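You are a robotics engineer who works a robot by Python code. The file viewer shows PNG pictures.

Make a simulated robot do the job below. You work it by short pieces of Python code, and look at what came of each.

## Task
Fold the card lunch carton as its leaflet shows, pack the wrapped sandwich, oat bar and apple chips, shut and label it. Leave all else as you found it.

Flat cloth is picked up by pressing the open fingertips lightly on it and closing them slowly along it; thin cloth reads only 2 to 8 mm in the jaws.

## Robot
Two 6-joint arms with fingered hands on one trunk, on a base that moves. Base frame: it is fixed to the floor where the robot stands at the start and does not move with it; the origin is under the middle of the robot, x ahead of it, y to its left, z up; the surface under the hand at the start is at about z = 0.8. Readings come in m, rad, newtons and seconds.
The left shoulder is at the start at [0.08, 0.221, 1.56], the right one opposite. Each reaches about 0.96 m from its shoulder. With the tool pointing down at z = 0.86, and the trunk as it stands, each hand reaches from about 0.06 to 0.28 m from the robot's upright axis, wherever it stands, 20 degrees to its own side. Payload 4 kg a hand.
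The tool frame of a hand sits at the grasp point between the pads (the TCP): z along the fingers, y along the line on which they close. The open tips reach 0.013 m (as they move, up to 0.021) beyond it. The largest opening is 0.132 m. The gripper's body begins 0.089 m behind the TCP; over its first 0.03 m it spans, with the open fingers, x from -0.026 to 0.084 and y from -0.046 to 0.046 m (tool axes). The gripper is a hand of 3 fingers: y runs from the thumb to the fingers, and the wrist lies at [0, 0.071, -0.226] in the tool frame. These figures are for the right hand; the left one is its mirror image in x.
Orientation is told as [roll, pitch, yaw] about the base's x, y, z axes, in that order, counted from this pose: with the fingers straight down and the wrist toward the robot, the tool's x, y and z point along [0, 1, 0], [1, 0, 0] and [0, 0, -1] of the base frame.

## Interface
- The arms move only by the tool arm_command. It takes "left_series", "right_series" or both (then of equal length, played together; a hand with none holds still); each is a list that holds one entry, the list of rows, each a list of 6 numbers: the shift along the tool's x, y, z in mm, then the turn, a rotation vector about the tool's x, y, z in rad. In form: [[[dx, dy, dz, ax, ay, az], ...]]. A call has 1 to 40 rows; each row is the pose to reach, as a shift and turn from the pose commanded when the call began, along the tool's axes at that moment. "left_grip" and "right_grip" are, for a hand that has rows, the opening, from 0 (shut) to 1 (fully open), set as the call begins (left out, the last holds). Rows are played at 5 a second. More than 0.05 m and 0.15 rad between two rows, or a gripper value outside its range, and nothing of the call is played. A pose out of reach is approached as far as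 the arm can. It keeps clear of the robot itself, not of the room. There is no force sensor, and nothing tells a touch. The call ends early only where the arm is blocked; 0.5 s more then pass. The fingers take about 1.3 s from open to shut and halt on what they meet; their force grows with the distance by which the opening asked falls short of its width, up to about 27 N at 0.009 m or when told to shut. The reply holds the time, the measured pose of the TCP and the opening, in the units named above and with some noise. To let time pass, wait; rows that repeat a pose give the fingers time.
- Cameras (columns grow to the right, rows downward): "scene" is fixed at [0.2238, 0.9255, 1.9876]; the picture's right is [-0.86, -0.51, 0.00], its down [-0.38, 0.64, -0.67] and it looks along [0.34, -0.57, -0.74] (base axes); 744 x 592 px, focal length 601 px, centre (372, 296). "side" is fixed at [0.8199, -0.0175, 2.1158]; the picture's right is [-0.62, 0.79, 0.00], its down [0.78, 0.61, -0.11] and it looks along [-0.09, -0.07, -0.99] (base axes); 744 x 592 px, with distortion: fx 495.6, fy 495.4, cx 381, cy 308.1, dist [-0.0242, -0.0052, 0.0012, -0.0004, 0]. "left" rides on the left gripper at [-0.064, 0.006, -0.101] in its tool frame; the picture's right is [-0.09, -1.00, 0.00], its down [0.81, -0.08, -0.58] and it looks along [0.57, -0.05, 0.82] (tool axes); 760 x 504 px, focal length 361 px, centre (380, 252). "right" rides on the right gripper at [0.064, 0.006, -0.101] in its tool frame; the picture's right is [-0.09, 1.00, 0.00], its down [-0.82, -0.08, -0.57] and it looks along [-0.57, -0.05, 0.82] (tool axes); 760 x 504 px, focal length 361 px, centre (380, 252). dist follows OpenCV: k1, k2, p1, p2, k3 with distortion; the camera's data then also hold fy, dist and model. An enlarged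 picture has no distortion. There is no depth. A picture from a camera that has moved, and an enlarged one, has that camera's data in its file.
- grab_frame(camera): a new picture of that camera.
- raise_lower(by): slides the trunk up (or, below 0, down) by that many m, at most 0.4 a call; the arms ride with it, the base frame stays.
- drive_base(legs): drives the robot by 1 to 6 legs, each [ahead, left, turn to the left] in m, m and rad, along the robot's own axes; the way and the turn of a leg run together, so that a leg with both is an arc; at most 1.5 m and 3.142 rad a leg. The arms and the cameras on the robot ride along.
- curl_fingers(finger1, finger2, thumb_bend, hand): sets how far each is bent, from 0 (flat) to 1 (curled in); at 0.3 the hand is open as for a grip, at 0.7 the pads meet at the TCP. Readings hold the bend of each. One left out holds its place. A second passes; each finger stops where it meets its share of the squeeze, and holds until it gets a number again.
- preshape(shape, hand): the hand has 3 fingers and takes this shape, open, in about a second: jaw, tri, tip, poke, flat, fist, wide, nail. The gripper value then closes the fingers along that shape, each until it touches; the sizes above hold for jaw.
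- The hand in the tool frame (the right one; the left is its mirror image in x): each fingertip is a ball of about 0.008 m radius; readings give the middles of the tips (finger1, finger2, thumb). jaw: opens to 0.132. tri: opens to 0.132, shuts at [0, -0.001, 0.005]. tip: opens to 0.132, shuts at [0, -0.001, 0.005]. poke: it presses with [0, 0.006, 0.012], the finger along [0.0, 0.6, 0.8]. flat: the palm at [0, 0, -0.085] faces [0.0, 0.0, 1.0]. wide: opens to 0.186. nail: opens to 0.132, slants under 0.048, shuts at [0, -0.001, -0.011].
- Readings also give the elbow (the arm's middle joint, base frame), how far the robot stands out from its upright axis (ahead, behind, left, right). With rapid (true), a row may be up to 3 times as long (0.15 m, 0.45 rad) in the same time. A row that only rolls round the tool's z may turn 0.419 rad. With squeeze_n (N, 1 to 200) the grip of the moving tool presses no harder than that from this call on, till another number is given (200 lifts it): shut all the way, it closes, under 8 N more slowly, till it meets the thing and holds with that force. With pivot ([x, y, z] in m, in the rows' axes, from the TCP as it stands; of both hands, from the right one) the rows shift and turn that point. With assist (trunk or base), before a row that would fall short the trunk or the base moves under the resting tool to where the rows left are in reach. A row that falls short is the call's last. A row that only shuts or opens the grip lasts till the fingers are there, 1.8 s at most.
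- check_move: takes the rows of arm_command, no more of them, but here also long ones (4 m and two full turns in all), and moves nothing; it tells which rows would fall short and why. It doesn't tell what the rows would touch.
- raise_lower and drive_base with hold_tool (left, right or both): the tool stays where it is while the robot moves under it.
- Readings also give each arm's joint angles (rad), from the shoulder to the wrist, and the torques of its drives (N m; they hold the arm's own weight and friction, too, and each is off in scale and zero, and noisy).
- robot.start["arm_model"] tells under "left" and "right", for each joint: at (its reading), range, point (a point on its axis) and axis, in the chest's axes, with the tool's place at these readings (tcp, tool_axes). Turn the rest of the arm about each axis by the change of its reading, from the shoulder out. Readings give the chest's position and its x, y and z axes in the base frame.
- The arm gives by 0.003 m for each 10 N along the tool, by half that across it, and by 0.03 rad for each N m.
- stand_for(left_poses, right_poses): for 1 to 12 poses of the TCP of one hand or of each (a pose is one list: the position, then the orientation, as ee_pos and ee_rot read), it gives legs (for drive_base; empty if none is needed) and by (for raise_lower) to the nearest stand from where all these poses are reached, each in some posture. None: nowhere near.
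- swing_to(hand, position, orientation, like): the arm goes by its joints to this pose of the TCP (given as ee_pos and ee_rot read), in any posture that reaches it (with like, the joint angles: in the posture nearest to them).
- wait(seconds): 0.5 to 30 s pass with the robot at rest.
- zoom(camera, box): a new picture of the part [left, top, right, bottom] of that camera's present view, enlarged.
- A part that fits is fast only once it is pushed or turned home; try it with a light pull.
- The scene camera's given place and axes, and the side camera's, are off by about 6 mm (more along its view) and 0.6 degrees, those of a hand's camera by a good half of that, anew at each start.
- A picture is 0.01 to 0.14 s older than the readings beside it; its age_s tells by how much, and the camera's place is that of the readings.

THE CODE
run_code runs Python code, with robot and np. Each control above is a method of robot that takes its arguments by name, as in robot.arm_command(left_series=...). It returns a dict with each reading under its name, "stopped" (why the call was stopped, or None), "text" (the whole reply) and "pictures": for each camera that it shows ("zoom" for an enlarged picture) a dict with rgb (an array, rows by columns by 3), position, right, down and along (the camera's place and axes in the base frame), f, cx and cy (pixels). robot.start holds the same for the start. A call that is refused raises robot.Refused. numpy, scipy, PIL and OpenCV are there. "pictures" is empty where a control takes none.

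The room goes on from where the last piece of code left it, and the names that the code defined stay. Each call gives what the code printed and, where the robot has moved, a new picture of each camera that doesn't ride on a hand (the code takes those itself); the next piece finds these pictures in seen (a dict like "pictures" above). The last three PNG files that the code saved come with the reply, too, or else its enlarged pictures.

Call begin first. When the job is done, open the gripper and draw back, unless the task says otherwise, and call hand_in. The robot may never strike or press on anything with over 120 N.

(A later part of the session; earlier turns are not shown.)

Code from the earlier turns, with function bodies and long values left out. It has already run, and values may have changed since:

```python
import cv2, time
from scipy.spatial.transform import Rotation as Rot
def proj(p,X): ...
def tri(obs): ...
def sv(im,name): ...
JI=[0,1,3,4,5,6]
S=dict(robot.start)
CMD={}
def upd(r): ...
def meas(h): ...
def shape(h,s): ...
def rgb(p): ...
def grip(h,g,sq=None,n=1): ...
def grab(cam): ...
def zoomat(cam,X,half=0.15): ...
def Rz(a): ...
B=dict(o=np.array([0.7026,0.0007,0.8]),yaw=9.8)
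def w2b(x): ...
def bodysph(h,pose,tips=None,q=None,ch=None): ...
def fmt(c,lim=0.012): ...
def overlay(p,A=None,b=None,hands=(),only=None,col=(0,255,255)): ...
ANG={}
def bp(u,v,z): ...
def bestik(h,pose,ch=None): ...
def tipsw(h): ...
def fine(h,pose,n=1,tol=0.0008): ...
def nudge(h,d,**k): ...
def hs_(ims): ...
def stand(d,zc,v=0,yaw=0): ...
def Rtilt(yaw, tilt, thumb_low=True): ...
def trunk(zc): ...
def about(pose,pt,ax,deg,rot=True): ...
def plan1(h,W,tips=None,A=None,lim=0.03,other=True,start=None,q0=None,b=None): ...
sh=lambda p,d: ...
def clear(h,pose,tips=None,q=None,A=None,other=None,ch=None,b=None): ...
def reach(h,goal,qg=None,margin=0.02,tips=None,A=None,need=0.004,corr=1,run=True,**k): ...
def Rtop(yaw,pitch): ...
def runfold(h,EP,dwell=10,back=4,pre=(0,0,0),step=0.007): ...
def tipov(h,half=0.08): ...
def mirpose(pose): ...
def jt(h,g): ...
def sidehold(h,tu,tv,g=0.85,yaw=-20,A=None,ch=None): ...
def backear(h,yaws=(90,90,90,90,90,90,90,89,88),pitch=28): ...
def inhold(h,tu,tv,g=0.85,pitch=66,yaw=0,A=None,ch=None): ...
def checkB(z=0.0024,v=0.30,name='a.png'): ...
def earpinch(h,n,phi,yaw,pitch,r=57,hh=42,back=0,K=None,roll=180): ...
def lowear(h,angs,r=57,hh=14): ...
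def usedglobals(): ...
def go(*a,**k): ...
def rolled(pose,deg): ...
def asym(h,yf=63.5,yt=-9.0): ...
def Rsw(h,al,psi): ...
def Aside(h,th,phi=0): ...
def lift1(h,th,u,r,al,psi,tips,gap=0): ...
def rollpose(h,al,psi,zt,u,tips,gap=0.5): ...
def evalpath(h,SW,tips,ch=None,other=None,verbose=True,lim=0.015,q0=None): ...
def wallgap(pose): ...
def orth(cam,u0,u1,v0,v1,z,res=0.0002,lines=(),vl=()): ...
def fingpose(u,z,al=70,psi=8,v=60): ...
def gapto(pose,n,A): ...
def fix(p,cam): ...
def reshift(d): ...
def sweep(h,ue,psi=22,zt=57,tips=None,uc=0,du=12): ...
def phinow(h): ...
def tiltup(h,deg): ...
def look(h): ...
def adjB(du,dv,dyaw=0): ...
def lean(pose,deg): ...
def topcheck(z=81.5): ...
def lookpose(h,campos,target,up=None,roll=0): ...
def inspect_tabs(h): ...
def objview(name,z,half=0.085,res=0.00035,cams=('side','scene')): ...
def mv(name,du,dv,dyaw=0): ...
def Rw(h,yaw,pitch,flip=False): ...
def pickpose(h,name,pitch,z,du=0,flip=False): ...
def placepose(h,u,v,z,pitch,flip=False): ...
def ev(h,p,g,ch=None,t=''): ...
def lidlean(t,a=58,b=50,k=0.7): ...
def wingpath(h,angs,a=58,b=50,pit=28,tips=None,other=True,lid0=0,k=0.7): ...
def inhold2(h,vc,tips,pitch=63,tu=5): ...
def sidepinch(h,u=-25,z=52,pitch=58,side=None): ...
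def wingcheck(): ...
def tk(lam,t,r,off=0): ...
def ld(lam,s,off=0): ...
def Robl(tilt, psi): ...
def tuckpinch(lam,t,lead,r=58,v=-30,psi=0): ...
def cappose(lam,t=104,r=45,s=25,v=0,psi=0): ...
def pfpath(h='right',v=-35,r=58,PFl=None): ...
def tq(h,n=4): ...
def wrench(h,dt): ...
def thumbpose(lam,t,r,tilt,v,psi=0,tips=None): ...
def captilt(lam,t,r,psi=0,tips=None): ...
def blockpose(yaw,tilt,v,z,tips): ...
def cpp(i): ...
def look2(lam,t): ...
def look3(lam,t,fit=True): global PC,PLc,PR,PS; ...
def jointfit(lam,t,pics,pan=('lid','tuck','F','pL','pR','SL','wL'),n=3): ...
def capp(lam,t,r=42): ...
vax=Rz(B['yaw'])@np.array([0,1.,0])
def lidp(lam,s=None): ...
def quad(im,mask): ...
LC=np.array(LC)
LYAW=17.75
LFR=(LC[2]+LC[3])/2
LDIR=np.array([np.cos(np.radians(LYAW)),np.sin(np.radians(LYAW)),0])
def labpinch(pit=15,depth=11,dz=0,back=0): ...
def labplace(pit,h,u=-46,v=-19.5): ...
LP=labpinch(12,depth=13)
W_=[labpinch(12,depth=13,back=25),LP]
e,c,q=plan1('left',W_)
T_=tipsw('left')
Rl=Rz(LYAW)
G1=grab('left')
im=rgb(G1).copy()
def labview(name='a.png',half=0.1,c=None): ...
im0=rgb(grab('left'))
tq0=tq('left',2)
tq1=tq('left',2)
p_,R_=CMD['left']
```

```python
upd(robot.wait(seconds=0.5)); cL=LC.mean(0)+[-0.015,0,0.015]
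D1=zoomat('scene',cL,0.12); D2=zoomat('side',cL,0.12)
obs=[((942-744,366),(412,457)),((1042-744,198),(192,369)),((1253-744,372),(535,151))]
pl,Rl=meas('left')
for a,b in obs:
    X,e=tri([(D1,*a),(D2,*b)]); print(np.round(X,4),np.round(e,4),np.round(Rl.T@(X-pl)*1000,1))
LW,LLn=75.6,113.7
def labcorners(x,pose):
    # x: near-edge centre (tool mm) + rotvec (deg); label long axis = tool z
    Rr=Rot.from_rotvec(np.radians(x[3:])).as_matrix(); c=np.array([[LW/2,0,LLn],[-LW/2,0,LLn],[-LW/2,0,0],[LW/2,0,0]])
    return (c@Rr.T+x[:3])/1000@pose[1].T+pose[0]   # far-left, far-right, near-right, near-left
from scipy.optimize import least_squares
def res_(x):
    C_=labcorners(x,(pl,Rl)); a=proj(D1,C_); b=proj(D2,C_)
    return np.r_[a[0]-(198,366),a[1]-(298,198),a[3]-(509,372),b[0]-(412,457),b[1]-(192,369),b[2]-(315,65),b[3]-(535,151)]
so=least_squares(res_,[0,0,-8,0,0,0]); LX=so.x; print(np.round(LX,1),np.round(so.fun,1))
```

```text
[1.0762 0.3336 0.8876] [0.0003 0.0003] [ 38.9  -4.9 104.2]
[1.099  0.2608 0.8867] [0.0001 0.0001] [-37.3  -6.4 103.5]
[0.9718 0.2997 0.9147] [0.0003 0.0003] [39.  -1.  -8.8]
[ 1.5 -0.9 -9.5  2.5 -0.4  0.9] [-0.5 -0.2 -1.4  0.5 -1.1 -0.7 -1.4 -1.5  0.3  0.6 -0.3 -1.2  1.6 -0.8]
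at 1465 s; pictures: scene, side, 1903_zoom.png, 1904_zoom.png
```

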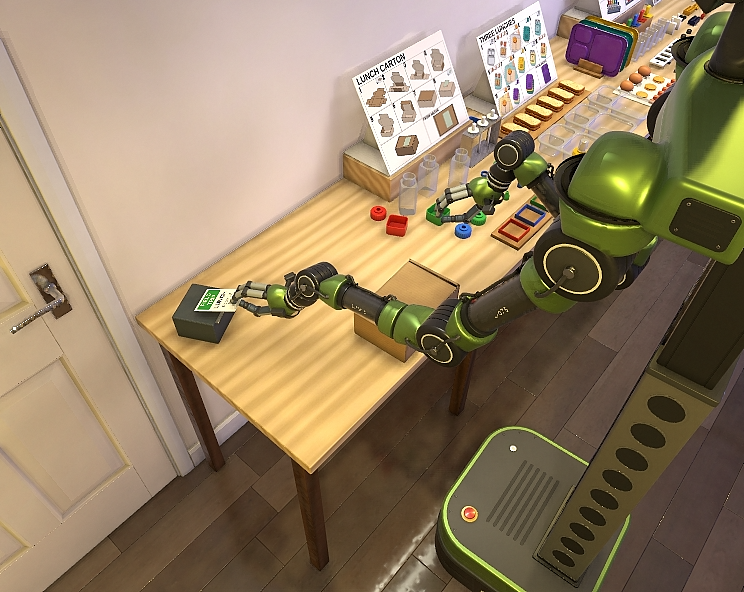

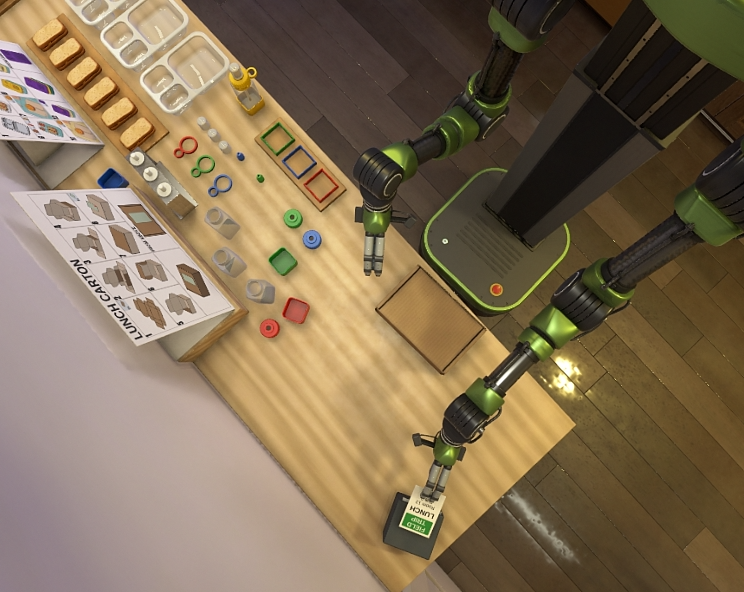

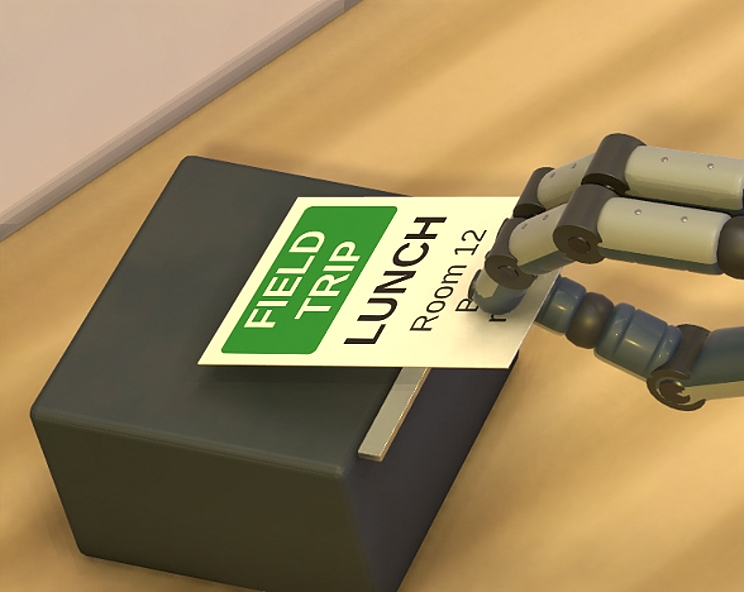

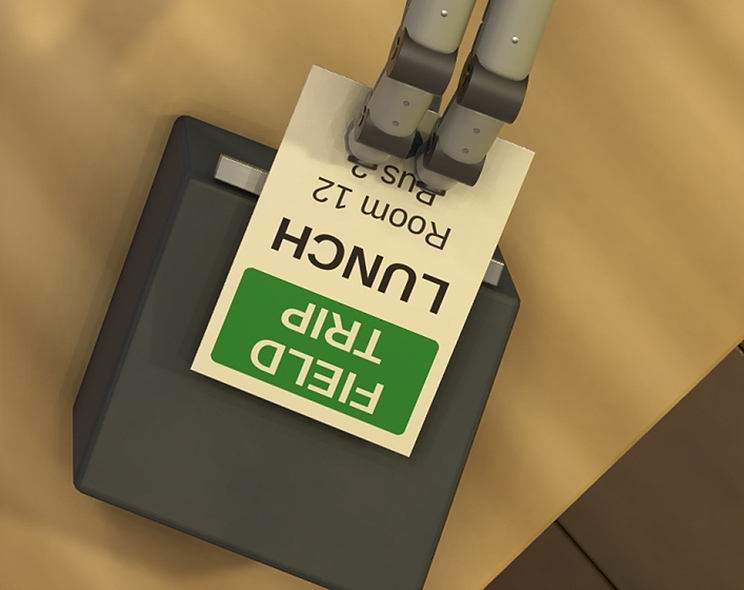

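```python
LU,LV=56.85,-19.5
def lidz(u): return 81.4-(77.4-u)*np.tan(np.radians(ANG['lid']-90))
def labpose(al,gap,du=0,dv=0,lead=0):
    Rlab=Rtilt(0,90-al); Rr=Rot.from_rotvec(np.radians(LX[3:])).as_matrix(); R=Rlab@Rr.T
    far=(Rr@np.array([0,0,LLn])+LX[:3])/1000; pose=(bp(LU+du,LV+dv,lidz(LU)+gap)-R@far,R)
    return about(pose,pose[0]+R@np.array([0,0,0.004]),vax,lead) if lead else pose
vax=Rz(B['yaw'])@np.array([0,1.,0]); TLc=S['left_fingertips']
print(np.round([w2b(x)*1000 for x in labcorners(LX,labpose(17,0))],1))
TRc=jt('right',0.0)
def presspose(u,v,z,yaw=60,tilt=35,tips=None,use=('f1_2','f2_2','t_2')):
    tips=tips or TRc; R=Rtilt(yaw,tilt); T_=np.array(tips)@R.T; i=T_[:,2].argmin()
    return (bp(u,v,z+8)-T_[i],R)
for zc in(1.43,1.50,1.56):
    ch=stand(0.48,zc,-0.03); print(zc)
    for al,lead in((18,0),(16,0),(14,5),(12,12)):
        q=ev('left',labpose(al,0,lead=lead),0.0,ch,' L %d %d'%(al,lead))
    Xl=bodysph('left',labpose(17,0),TLc,bestik('left',labpose(17,0),ch)[0],ch)
    for yaw,tilt in((45,35),(70,35),(70,20),(90,35)):
        pr=presspose(42,LV,85,yaw,tilt); q,e,m=bestik('right',pr,ch); print(' R',yaw,tilt,'e%.0f m%.2f'%(e*1000,m),np.round(q[JI],1),fmt(clear('right',pr,TRc,q,None,Xl,ch),0.06))
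```

```text
[[ 56.8  18.3  81.1]
 [ 56.9 -57.3  81.1]
 [-51.9 -57.3 114.4]
 [-51.9  18.3 114.4]]
1.43
 L 18 0 e0 m0.63 [-0.9 -0.3  1.9 -0.5 -1.3  1. ] F:5(t_1) tuck:9(t_1) lid:9(t_1)
 L 16 0 e0 m0.66 [-0.9 -0.3  1.9 -0.5 -1.2  1. ] F:1(t_1) lid:4(t_1) tuck:4(t_1)
 L 14 5 e0 m0.64 [-0.9 -0.3  1.9 -0.5 -1.3  1. ] F:1(t_1) lid:4(t_1) tuck:4(t_1)
 L 12 12 e0 m0.62 [-0.9 -0.3  1.9 -0.4 -1.3  0.9] F:2(t_1) lid:4(t_1) tuck:4(t_1)
 R 45 35 e0 m0.08 [-0.4  0.2  1.7 -0.  -1.9 -0.4] lid:3(t_2) other:11(cam) K:19(f2_2) oat:45(t_2) wR:46(t_0) pR:49(t_0) iR:49(t_0) chips:49(f1_2) SR:54(t_0) sand:59(t_2) eKR:60(t_0)
 R 70 35 e0 m0.12 [-0.4  0.2  1.6 -0.1 -1.9 -0.9] lid:3(t_2) K:18(f2_2) other:18(cam) wR:36(t_0) pR:38(t_0) iR:38(t_0) SR:43(t_0) oat:45(t_2) eKR:45(t_0) chips:50(f1_2) sand:59(t_2) eFR:60(t_0)
 R 70 20 e21 m0.00 [-0.5  0.3  1.5 -0.3 -2.  -0.9] lid:3(t_2) K:17(f2_2) other:30(cam) oat:45(t_2) chips:49(f1_2) wR:50(t_0) pR:52(t_0) iR:52(t_0) SR:57(t_0) sand:59(t_2) eKR:59(t_0)
 R 90 35 e0 m0.17 [-0.3  0.3  1.6 -0.1 -1.8 -1.2] lid:3(t_2) K:18(f2_2) wR:33(t_0) pR:36(t_0) iR:36(t_0) other:40(cam) SR:40(t_0) eKR:42(t_0) oat:45(t_2) chips:51(f1_2) sand:59(t_2)
1.5
 L 18 0 e0 m0.86 [-0.9 -0.3  1.7 -0.5 -1.1  1.1] F:5(t_1) tuck:9(t_1) lid:9(t_1)
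 L 16 0 e0 m0.87 [-0.9 -0.3  1.7 -0.6 -1.1  1.1] F:1(t_1) lid:4(t_1) tuck:4(t_1)
 L 14 5 e0 m0.87 [-0.9 -0.3  1.7 -0.5 -1.1  1.1] F:1(t_1) lid:4(t_1) tuck:4(t_1)
 L 12 12 e0 m0.84 [-0.9 -0.3  1.7 -0.4 -1.2  1. ] F:2(t_1) lid:4(t_1) tuck:4(t_1)
 R 45 35 e0 m0.28 [-0.4  0.1  1.5 -0.  -1.7 -0.4] lid:3(t_2) other:11(cam) K:19(f2_2) oat:45(t_2) wR:46(t_0) pR:49(t_0) iR:49(t_0) chips:49(f1_2) SR:54(t_0) sand:59(t_2) eKR:60(t_0)
 R 70 35 e0 m0.32 [-0.4  0.2  1.4 -0.1 -1.7 -0.9] lid:3(t_2) K:18(f2_2) other:18(cam) wR:36(t_0) pR:38(t_0) iR:38(t_0) SR:43(t_0) oat:45(t_2) eKR:45(t_0) chips:50(f1_2) sand:59(t_2) eFR:60(t_0)
 R 70 20 e0 m0.14 [-0.5  0.3  1.3 -0.2 -1.9 -0.8] lid:3(t_2) K:17(f2_2) other:30(cam) oat:45(t_2) chips:49(f1_2) wR:50(t_0) pR:52(t_0) iR:52(t_0) SR:57(t_0) sand:59(t_2) eKR:59(t_0)
 R 90 35 e0 m0.37 [-0.3  0.3  1.4 -0.1 -1.6 -1.2] lid:3(t_2) K:18(f2_2) wR:33(t_0) pR:36(t_0) iR:36(t_0) other:40(cam) SR:40(t_0) eKR:42(t_0) oat:45(t_2) chips:51(f1_2) sand:59(t_2)
1.56
 L 18 0 e0 m0.93 [-0.9 -0.2  1.5 -0.6 -0.9  1.2] F:5(t_1) tuck:9(t_1) lid:9(t_1)
 L 16 0 e0 m0.93 [-0.9 -0.2  1.4 -0.6 -0.9  1.3] F:1(t_1) lid:4(t_1) tuck:4(t_1)
 L 14 5 e0 m0.93 [-0.9 -0.2  1.5 -0.6 -0.9  1.2] F:1(t_1) lid:4(t_1) tuck:4(t_1)
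 L 12 12 e0 m0.94 [-0.9 -0.2  1.5 -0.4 -1.   1.1] F:2(t_1) lid:4(t_1) tuck:4(t_1)
 R 45 35 e0 m0.46 [-0.4  0.2  1.3 -0.  -1.5 -0.4] lid:3(t_2) other:11(cam) K:19(f2_2) oat:45(t_2) wR:46(t_0) pR:49(t_0) iR:49(t_0) chips:49(f1_2) SR:54(t_0) sand:59(t_2) eKR:60(t_0)
 R 70 35 e0 m0.50 [-0.4  0.2  1.2 -0.1 -1.5 -0.8] lid:3(t_2) K:18(f2_2) other:18(cam) wR:36(t_0) pR:38(t_0) iR:38(t_0) SR:43(t_0) oat:45(t_2) eKR:45(t_0) chips:50(f1_2) sand:59(t_2) eFR:60(t_0)
 R 70 20 e0 m0.32 [-0.5  0.3  1.1 -0.2 -1.7 -0.8] lid:3(t_2) K:17(f2_2) other:30(cam) oat:45(t_2) chips:49(f1_2) wR:50(t_0) pR:52(t_0) iR:52(t_0) SR:57(t_0) sand:59(t_2) eKR:59(t_0)
 R 90 35 e0 m0.56 [-0.3  0.3  1.1 -0.1 -1.5 -1.2] lid:3(t_2) K:18(f2_2) wR:33(t_0) pR:36(t_0) iR:36(t_0) other:40(cam) SR:40(t_0) eKR:42(t_0) oat:45(t_2) chips:51(f1_2) sand:59(t_2)
at 1465 s; pictures: none, as the robot has not moved
```

```python
trunk(1.56)
PV=presspose(45,-130,115,90,40)
_=reach('right',PV)
LH=labpose(18,35); LH0=labpose(15,110,du=20,dv=60)
e,c,q=plan1('left',[LH0,LH],lim=0.08); assert e<0.002 and c>0.02
go(left=[LH0,LH],step=0.015,ang=0.05); fine('left',LH)
def labov(fit=False,half=0.13):
    global PS,PC,PR
    C_=labcorners(LX,meas('left')); c=bp(0,LV,95)
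    PS=zoomat('side',c,half); PC=zoomat('scene',c,half); PR=grab('right'); ims=[]
    tg=np.array([bp(LU,LV+LW/2,lidz(LU)),bp(LU,LV-LW/2,lidz(LU)),bp(-LU,LV-LW/2,lidz(-LU)),bp(-LU,LV+LW/2,lidz(-LU))])
    for p in(PS,PC,PR):
        im=overlay(p,only=['lid','pL','pR'])
        for uv in proj(p,C_): cv2.circle(im,(int(round(uv[0])),int(round(uv[1]))),4,(255,0,255),1,cv2.LINE_AA)
        for uv in proj(p,tg): cv2.drawMarker(im,(int(round(uv[0])),int(round(uv[1]))),(255,0,0),cv2.MARKER_CROSS,8,1)
        ims.append(im)
    sv(hs_(ims[:2]),'a.png'); sv(hs_([ims[2],rgb(grab('left'))]),'b.png')
labov()
```

```text
trunk None [0.1765, 0.0426, 1.5585]
r e0 m0.08 dq0.05 [-0.1  0.2  1.3 -0.  -1.5 -1.5] 
right p [ 0.689  -0.1165  0.9267] rpy [  0.1 -40.1  83.7] err mm [ 0.7 -0.1 -0.6] deg [ 0.1  0.  -0. ] w 0.0119 jaw q [-0.06  0.19  1.35  0.   -1.53 -1.51]
l e0 m0.68 dq0.05 [-0.9 -0.3  1.6 -0.5 -1.   1.1] F:35(t_0) lid:38(t_0) tuck:38(t_0)
left p [0.6141 0.0025 0.9495] rpy [ -1.6 -74.9  -4. ] err mm [ 0.2 -0.  -0.2] deg [ 0.3 -0.4  0. ] w 0.0 jaw q [-0.92 -0.25  1.61 -0.56 -1.03  1.14]
left p [0.614  0.0012 0.9487] rpy [ -2.6 -74.1  -3.2] err mm [ 0.1 -1.3 -1. ] deg [ 0.   0.3 -0. ] w 0.0 jaw q [-0.92 -0.25  1.62 -0.54 -1.04  1.13]
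at 1481 s; pictures: scene, side, a.png, b.png
```

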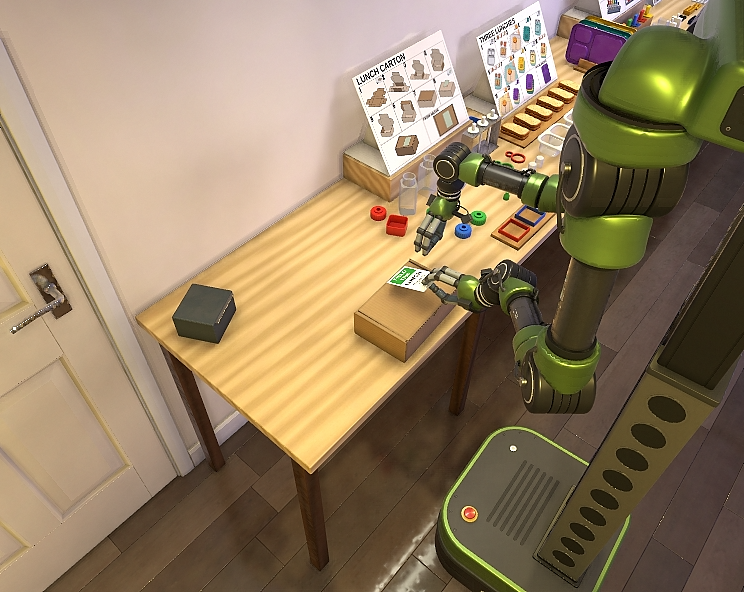

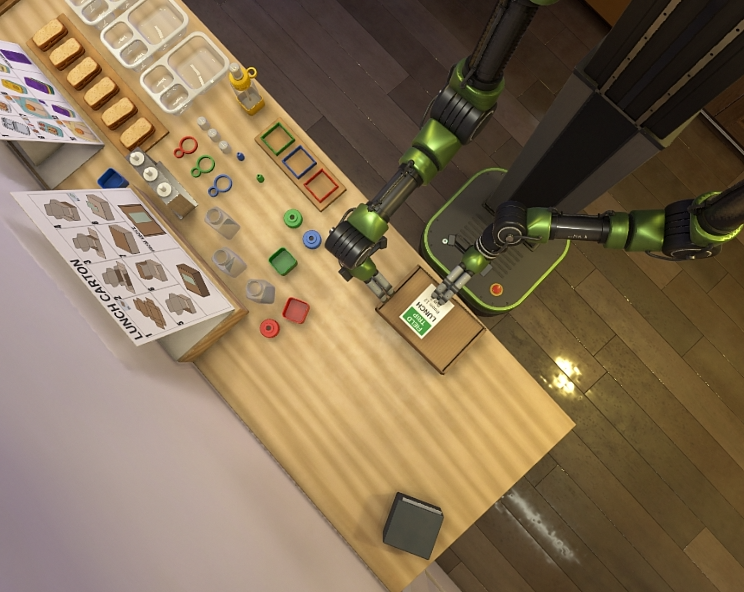

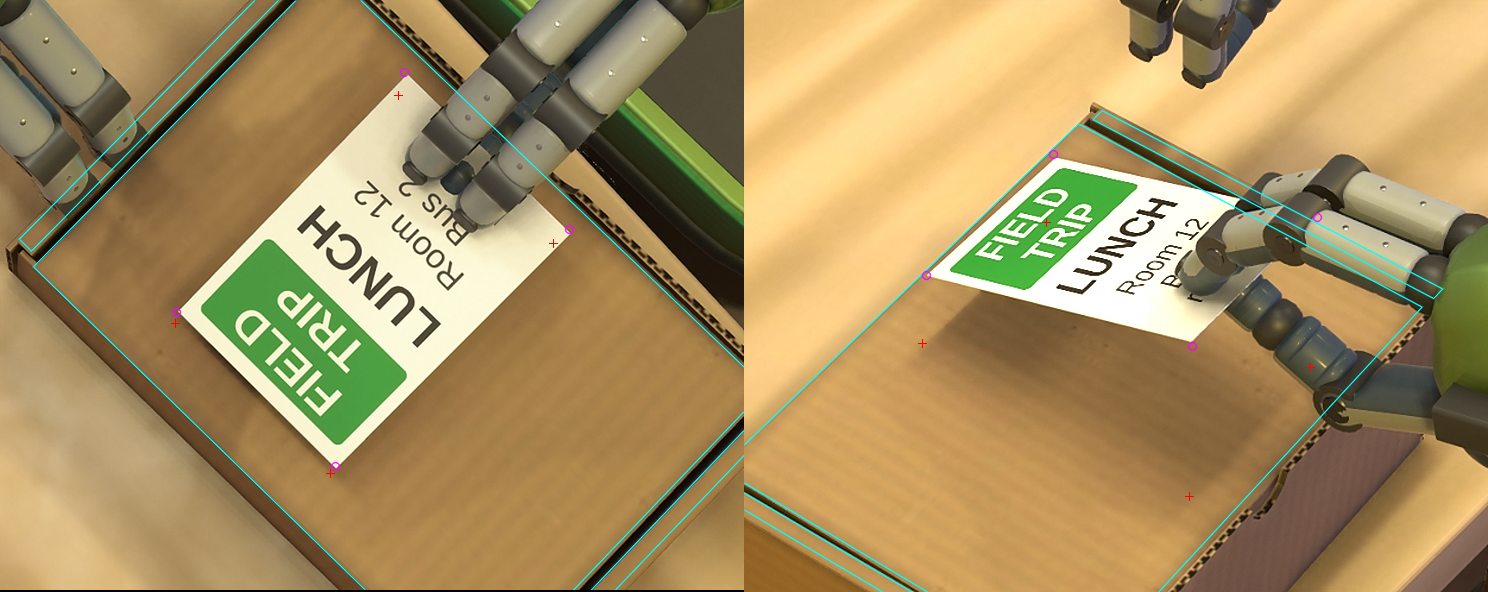

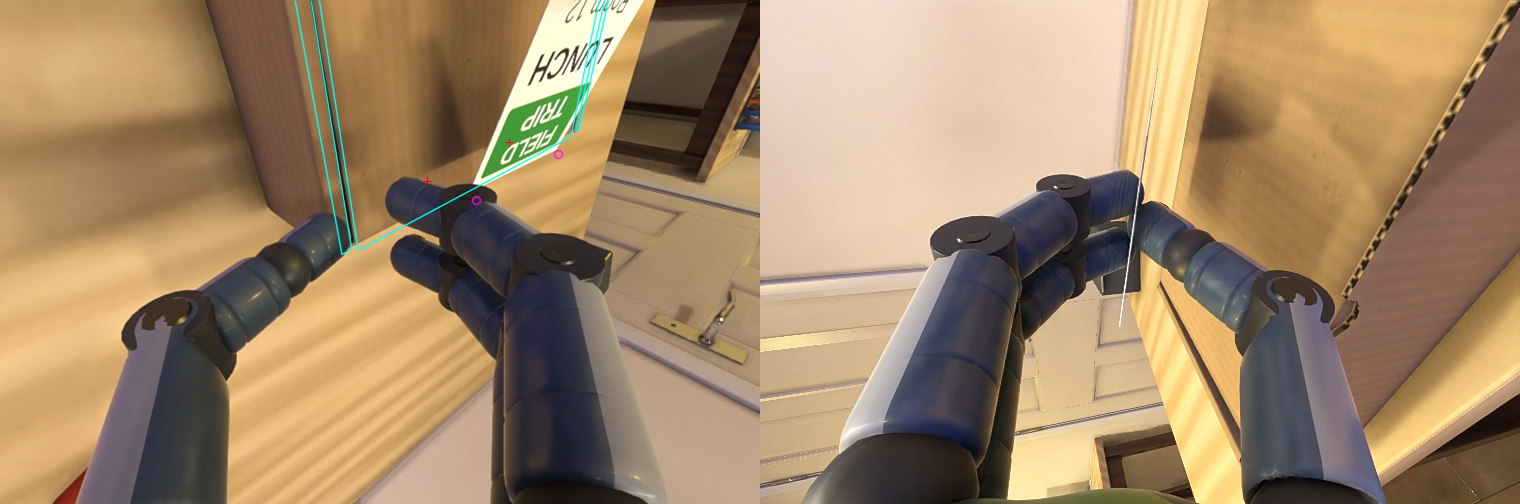

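```python
L5=labpose(18,5); go(left=L5,step=0.006); fine('left',L5)
def labtop(z=81.3):
    ims=[orth(c,-95,95,-135,135,z,0.00036,lines=(-78.3,-LU,LU,78.3),vl=(-118.8,LV-LW/2,LV+LW/2,118.8)) for c in('side','scene')]
    sv(hs_(ims),'c.png')
labov(); labtop()
print(np.round([w2b(x)*1000 for x in labcorners(LX,meas('left'))],1))
```

```text
left p [0.6129 0.0023 0.9199] rpy [ -2.8 -74.1  -3.2] err mm [-1.  -0.2  0.2] deg [-0.   0.3 -0.3] w 0.0 jaw q [-0.92 -0.22  1.51 -0.57 -0.97  1.19]
left p [0.6129 0.0023 0.9198] rpy [ -2.6 -74.1  -3.1] err mm [-1.  -0.2  0.1] deg [0.  0.3 0. ] w 0.0 jaw q [-0.92 -0.22  1.51 -0.57 -0.97  1.19]
[[ 55.7  18.   85.7]
 [ 55.7 -57.6  85.7]
 [-52.2 -57.6 121.5]
 [-52.2  18.  121.5]]
at 1483 s; pictures: scene, side, a.png, b.png, c.png
```

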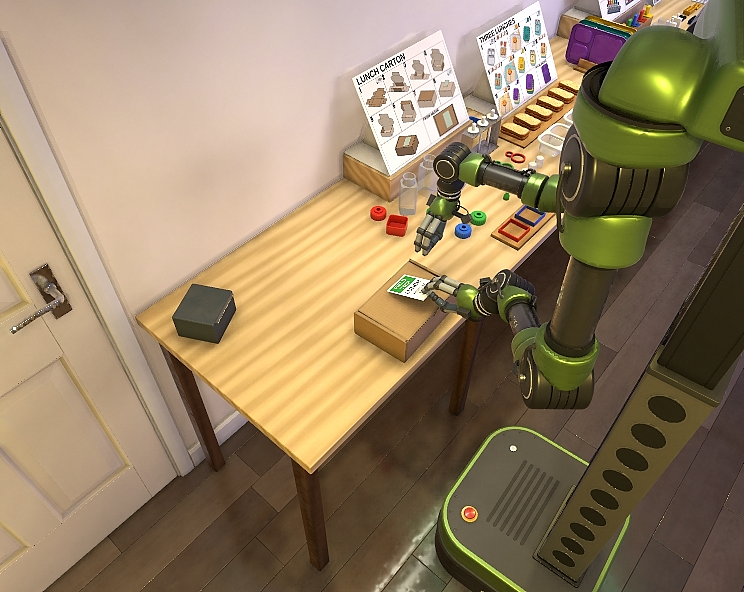

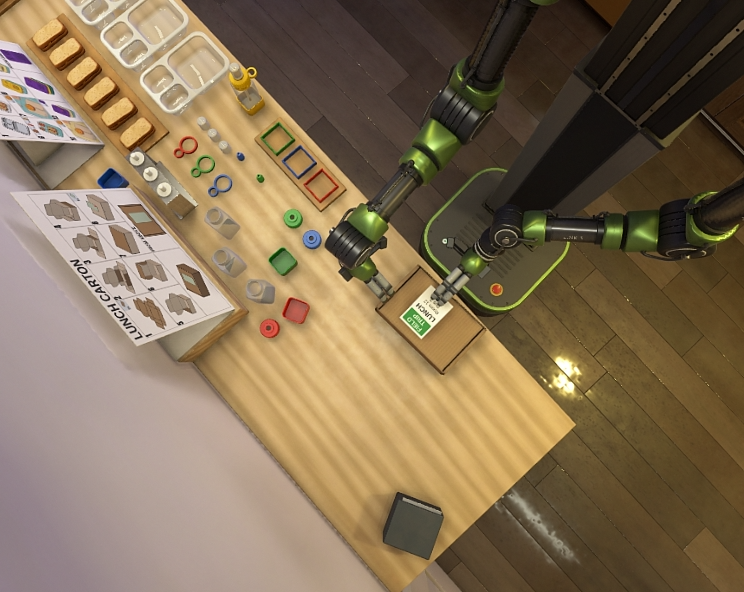

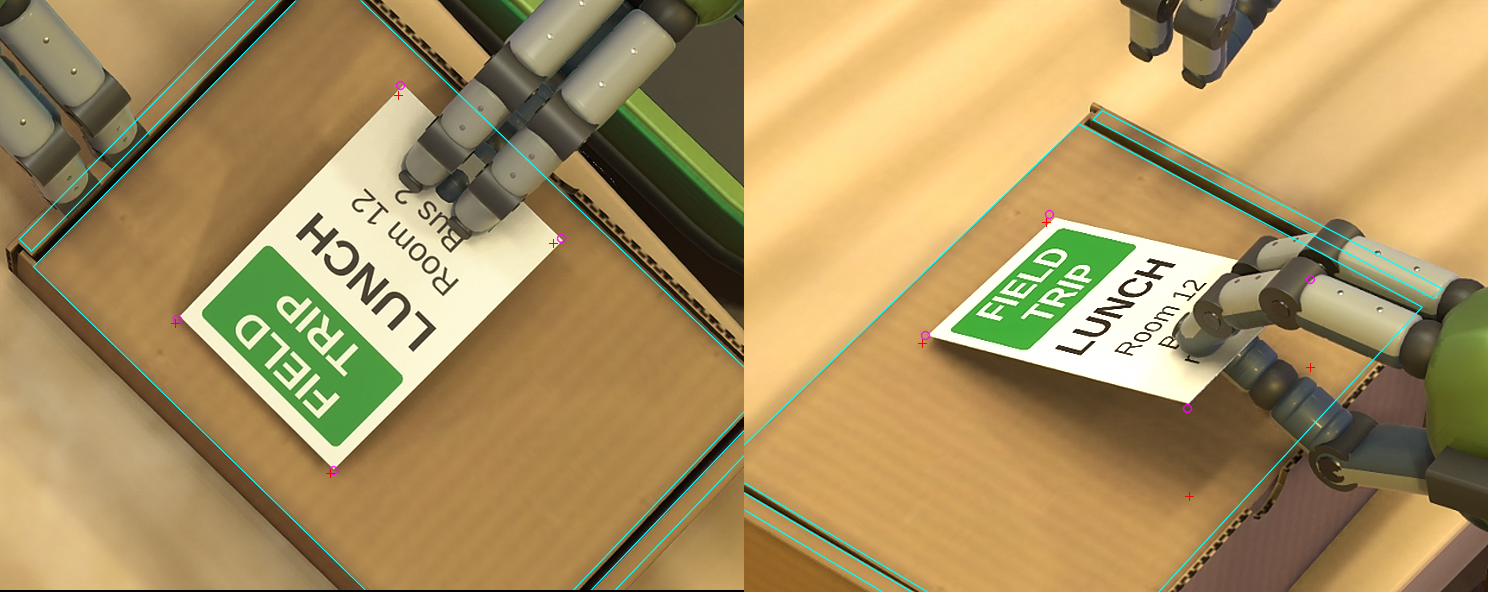

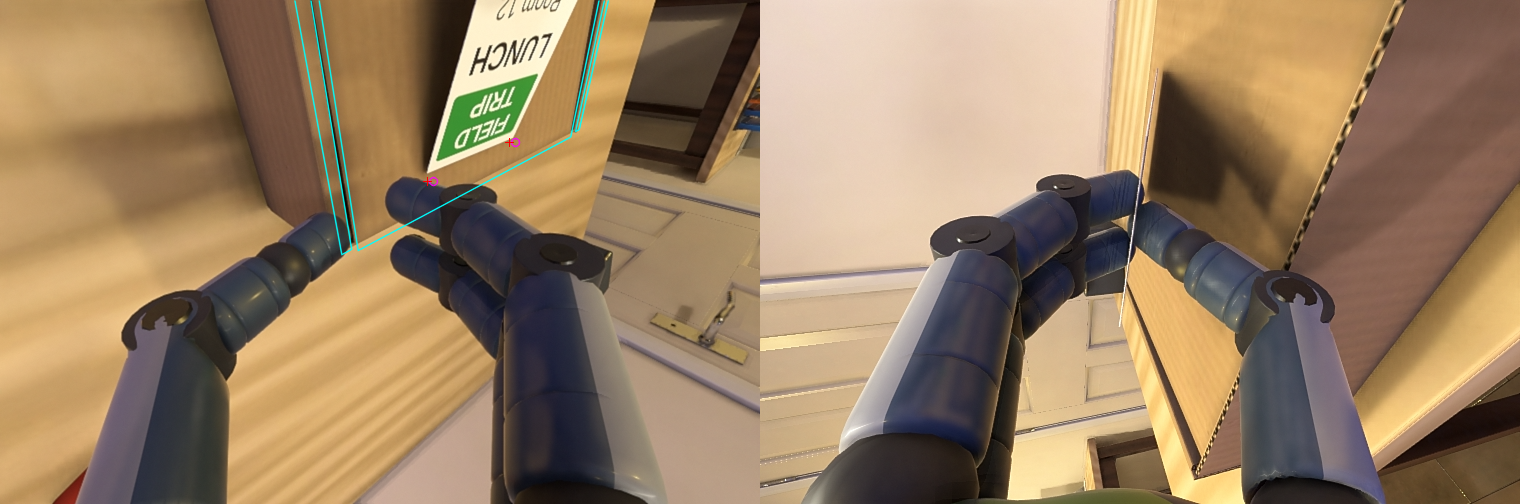

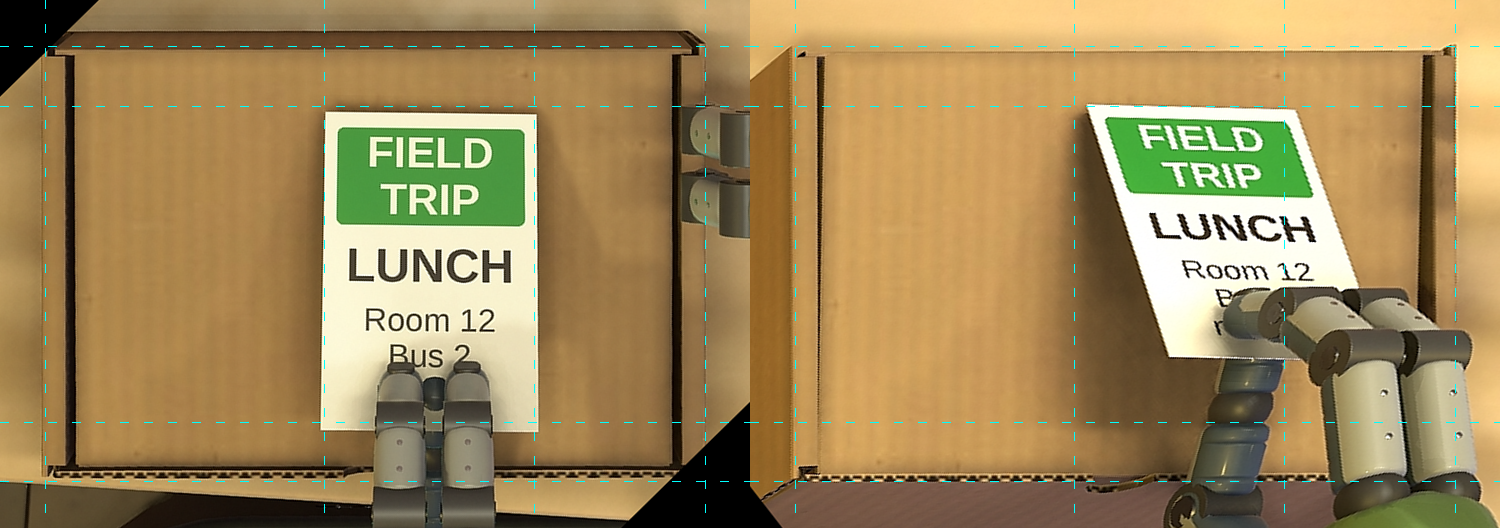

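```python
def refineC(p,C_,idx):
    # sub-pixel corners of the white label by fitting edges near the predicted outline
    im=rgb(p).astype(np.float32); g=cv2.GaussianBlur(im[...,2],(0,0),0.8); uv=proj(p,C_); cen=uv.mean(0); Ls=[]
    from scipy.ndimage import map_coordinates
    for i in range(4):
        a,b=uv[i],uv[(i+1)%4]; d=(b-a)/np.linalg.norm(b-a); n=np.array([-d[1],d[0]]); n*=np.sign((a-cen)@n); pts=[]
        for s_ in np.linspace(0.05,0.95,40):
            c=a+(b-a)*s_; o=np.arange(-9,9.01,0.25); P_=c+o[:,None]*n; val=map_coordinates(g,[P_[:,1],P_[:,0]],order=1); gr=-np.gradient(val); j=gr.argmax()
            if gr[j]>4 and val[max(j-8,0)]>170: pts.append(P_[j])
        pts=np.array(pts)
        if len(pts)<6: Ls.append(None); continue
        for it in range(3):
            m_=pts.mean(0); nn=np.linalg.svd(pts-m_)[2][1]; r=abs((pts-m_)@nn); pts=pts[r<=max(0.6,np.percentile(r,75))]
        Ls.append(pts)
    return Ls
def fitlabel(x0,pose,pics):
    E_=[(p,refineC(p,labcorners(x0,pose),None)) for p in pics]
    def f(x):
        C_=labcorners(x,pose); out=[]
        for p,Ls in E_:
            uv=proj(p,C_)
            for i,pts in enumerate(Ls):
                if pts is None: continue
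                a,b=uv[i],uv[(i+1)%4]; d=(b-a)/np.linalg.norm(b-a); out.append((pts-a)@np.array([-d[1],d[0]]))
        return np.concatenate(out)
    so=least_squares(f,x0,loss='soft_l1'); print('rms %.2f'%so.fun.std(),[[0 if q is None else len(q) for q in Ls] for p,Ls in E_]); return so.x
pl=meas('left'); LX=fitlabel(LX,pl,[PS,PC]); LX=fitlabel(LX,pl,[PS,PC]); print(np.round(LX,1)); print(np.round([w2b(x)*1000 for x in labcorners(LX,pl)],1))
CMD['left']=pl
go(left=[labpose(18,3),labpose(18,-0.3)],step=0.002)
upd(robot.wait(seconds=1))
labov(); pl=meas('left'); LX2=fitlabel(LX,pl,[PS,PC]); print(np.round(LX2,1)); print(np.round([w2b(x)*1000 for x in labcorners(LX2,pl)],1)); labtop()
```

```text
rms 0.51 [[40, 40, 8, 40], [40, 29, 8, 40]]
rms 0.51 [[40, 40, 7, 40], [40, 29, 8, 40]]
[  2.1   1.4 -10.2   4.   -0.9   1.8]
[[ 55.1  17.8  85.8]
 [ 54.2 -57.8  84.8]
 [-52.8 -57.  123.4]
 [-51.8  18.6 124.3]]
left p [0.6136 0.0011 0.9148] rpy [ -6.5 -76.    1.1] err mm [-0.4 -0.9  2.5] deg [-0.1 -0.1 -0.2] w 0.0 jaw q [-0.93 -0.21  1.45 -0.62 -0.92  1.26]
rms 0.52 [[40, 40, 7, 40], [40, 29, 7, 40]]
[ 2.8  1.4 -8.6  4.1 -0.9  2.1]
[[ 58.   18.1  82.3]
 [ 57.8 -57.5  82. ]
 [-50.1 -57.4 117.8]
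 [-49.9  18.2 118.1]]
at 1486 s; pictures: scene, side, a.png, b.png, c.png
```

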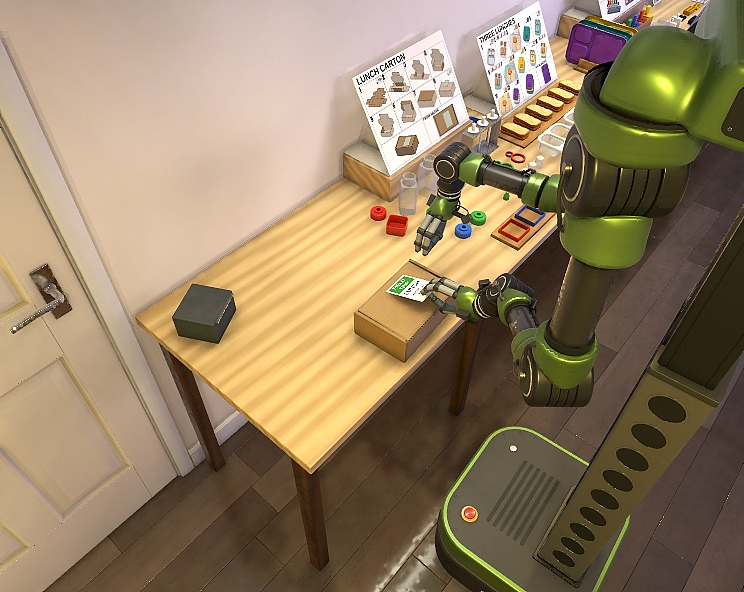

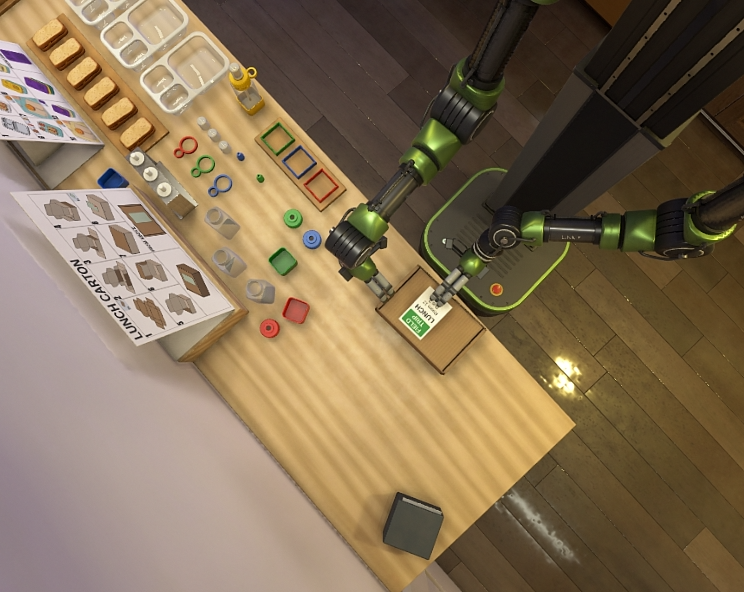

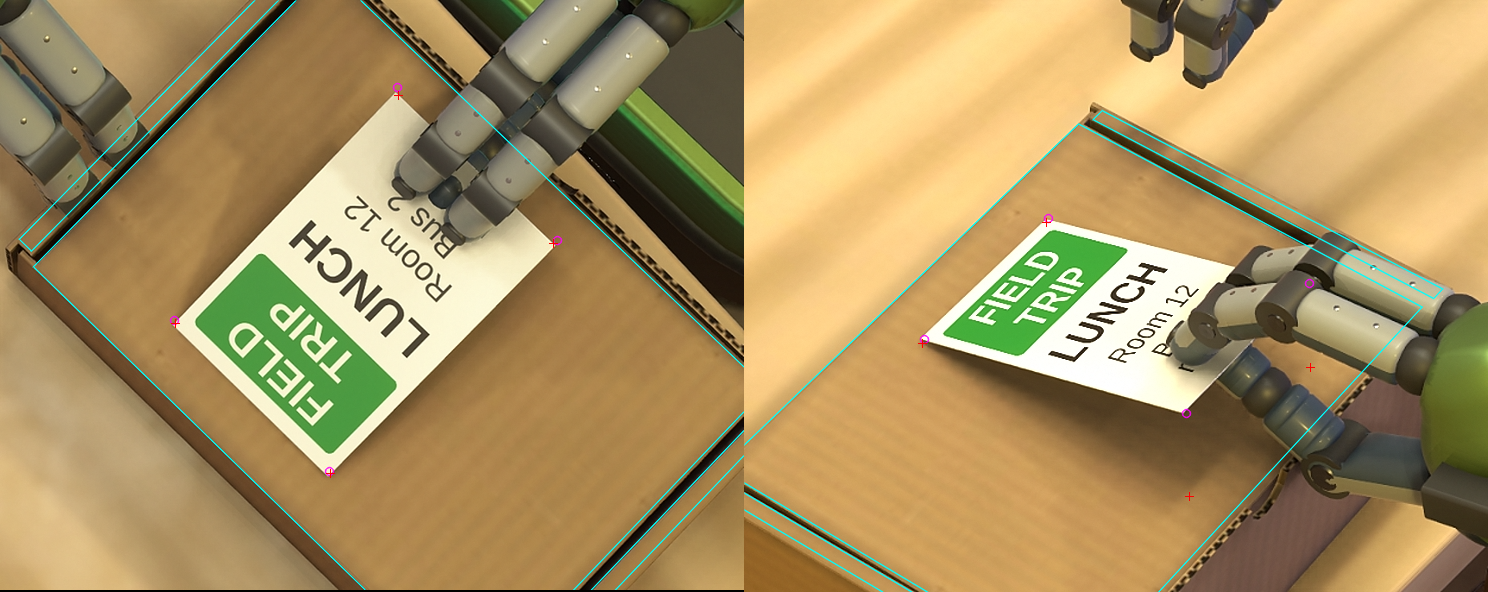

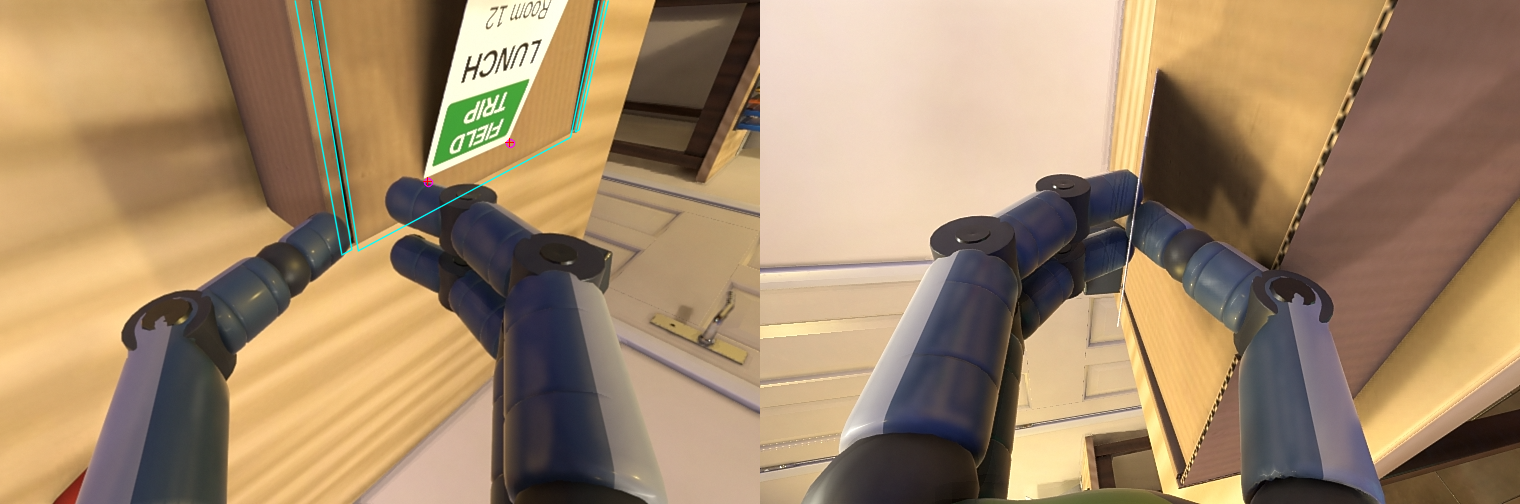

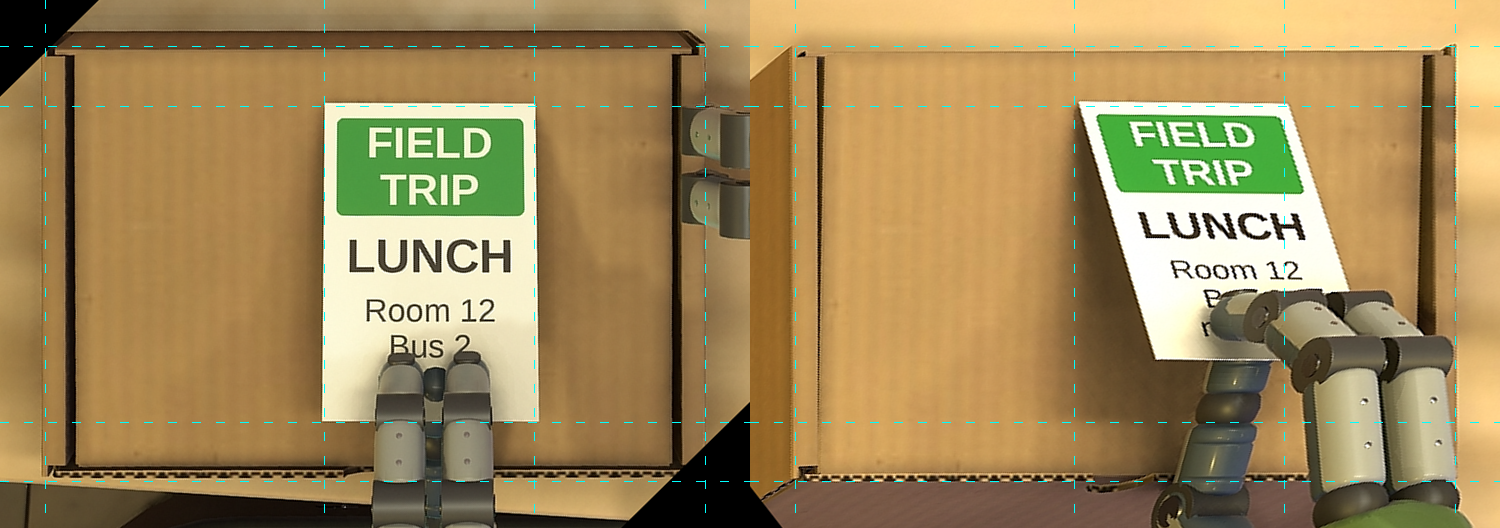

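```python
print(fmt(clear('left',meas('left'),None,np.array(S['left_joint angles'])),0.02))
W_=[sh(CMD['right'],(10,-30,60))]
e,c,q=plan1('right',W_); assert c>0.01 and e<0.002
go(right=W_); shape('right','jaw'); r=shape('right','poke')
print(r['text'][-900:])
labov(); pl=meas('left'); LX2=fitlabel(LX2,pl,[PS,PC]); print(np.round(LX2,1)); print(np.round([w2b(x)*1000 for x in labcorners(LX2,pl)],1))
sv(tipov('right',0.11),'c.png')
```

```text
F:3(t_1) lid:5(t_1) tuck:5(t_1)
r e0 m0.31 dq0.03 [ 0.   0.2  1.5 -0.  -1.7 -1.6] 
right p [ 0.6949 -0.147   0.9858] rpy [  0.1 -40.1  83.7] err mm [-0.1  0.3 -1.5] deg [ 0.1  0.  -0. ] w 0.0119 jaw q [ 0.01  0.21  1.49  0.   -1.7  -1.58]
right jaw [[0.0115, 0.0625, 0.0063], [-0.0124, 0.0607, 0.0068], [-0.0001, -0.0647, 0.0041]] [0.37, 0.38, 0.37] 0.1101
right poke [[0.0124, 0.0131, -0.0199], [-0.0123, 0.0124, -0.0209], [-0.0004, 0.0256, -0.012]] [0.75, 0.74, 0.73] 0.0
 0.0066, 0.0038], [0.0003, -0.0052, 0.0025]]
left_joint angles: [-0.927, -0.213, 0.0, 1.456, -0.616, -0.922, 1.251]
left_joint torques: [-0.03, 0.46, 0.33, 4.26, 0.19, 0.09, 0.14]
left_elbow: [0.2557, 0.2903, 1.1848]
right_ee_pos: [0.6949, -0.1469, 0.9858]
right_ee_rot: [0.001, -0.7, 1.461]
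right_grip_width: 0.0
right_shape: poke
right_bend: [0.75, 0.74, 0.73]
right_fingertips: [[0.0124, 0.0131, -0.0199], [-0.0123, 0.0124, -0.0209], [-0.0004, 0.0256, -0.012]]
right_joint angles: [0.01, 0.206, 0.0, 1.492, 0.002, -1.698, -1.578]
right_joint torques: [-0.7, 13.73, 0.27, 6.56, 0.11, -0.12, 0.0]
right_elbow: [0.3397, -0.1996, 1.1974]
trunk travel left (down, up): [-0.811, 0.029]
robot x, y, heading: [0.1697, 0.0435, -0.108]
stands out: [0.578, 0.29, 0.334, 0.294]
chest position: [0.1739, 0.0436, 1.5571]
chest axes: [[0.9945, -0.1049, -0.0009], [0.1049, 0.9945, 0.0003], [0.0009, -0.0004, 1.0]]
rms 0.52 [[40, 40, 8, 40], [40, 30, 8, 40]]
[ 2.8  1.4 -8.6  4.1 -0.8  2.1]
[[ 58.1  18.1  82.3]
 [ 57.9 -57.5  82. ]
 [-50.  -57.4 117.7]
 [-49.9  18.2 118. ]]
at 1490 s; pictures: scene, side, a.png, b.png, c.png
```

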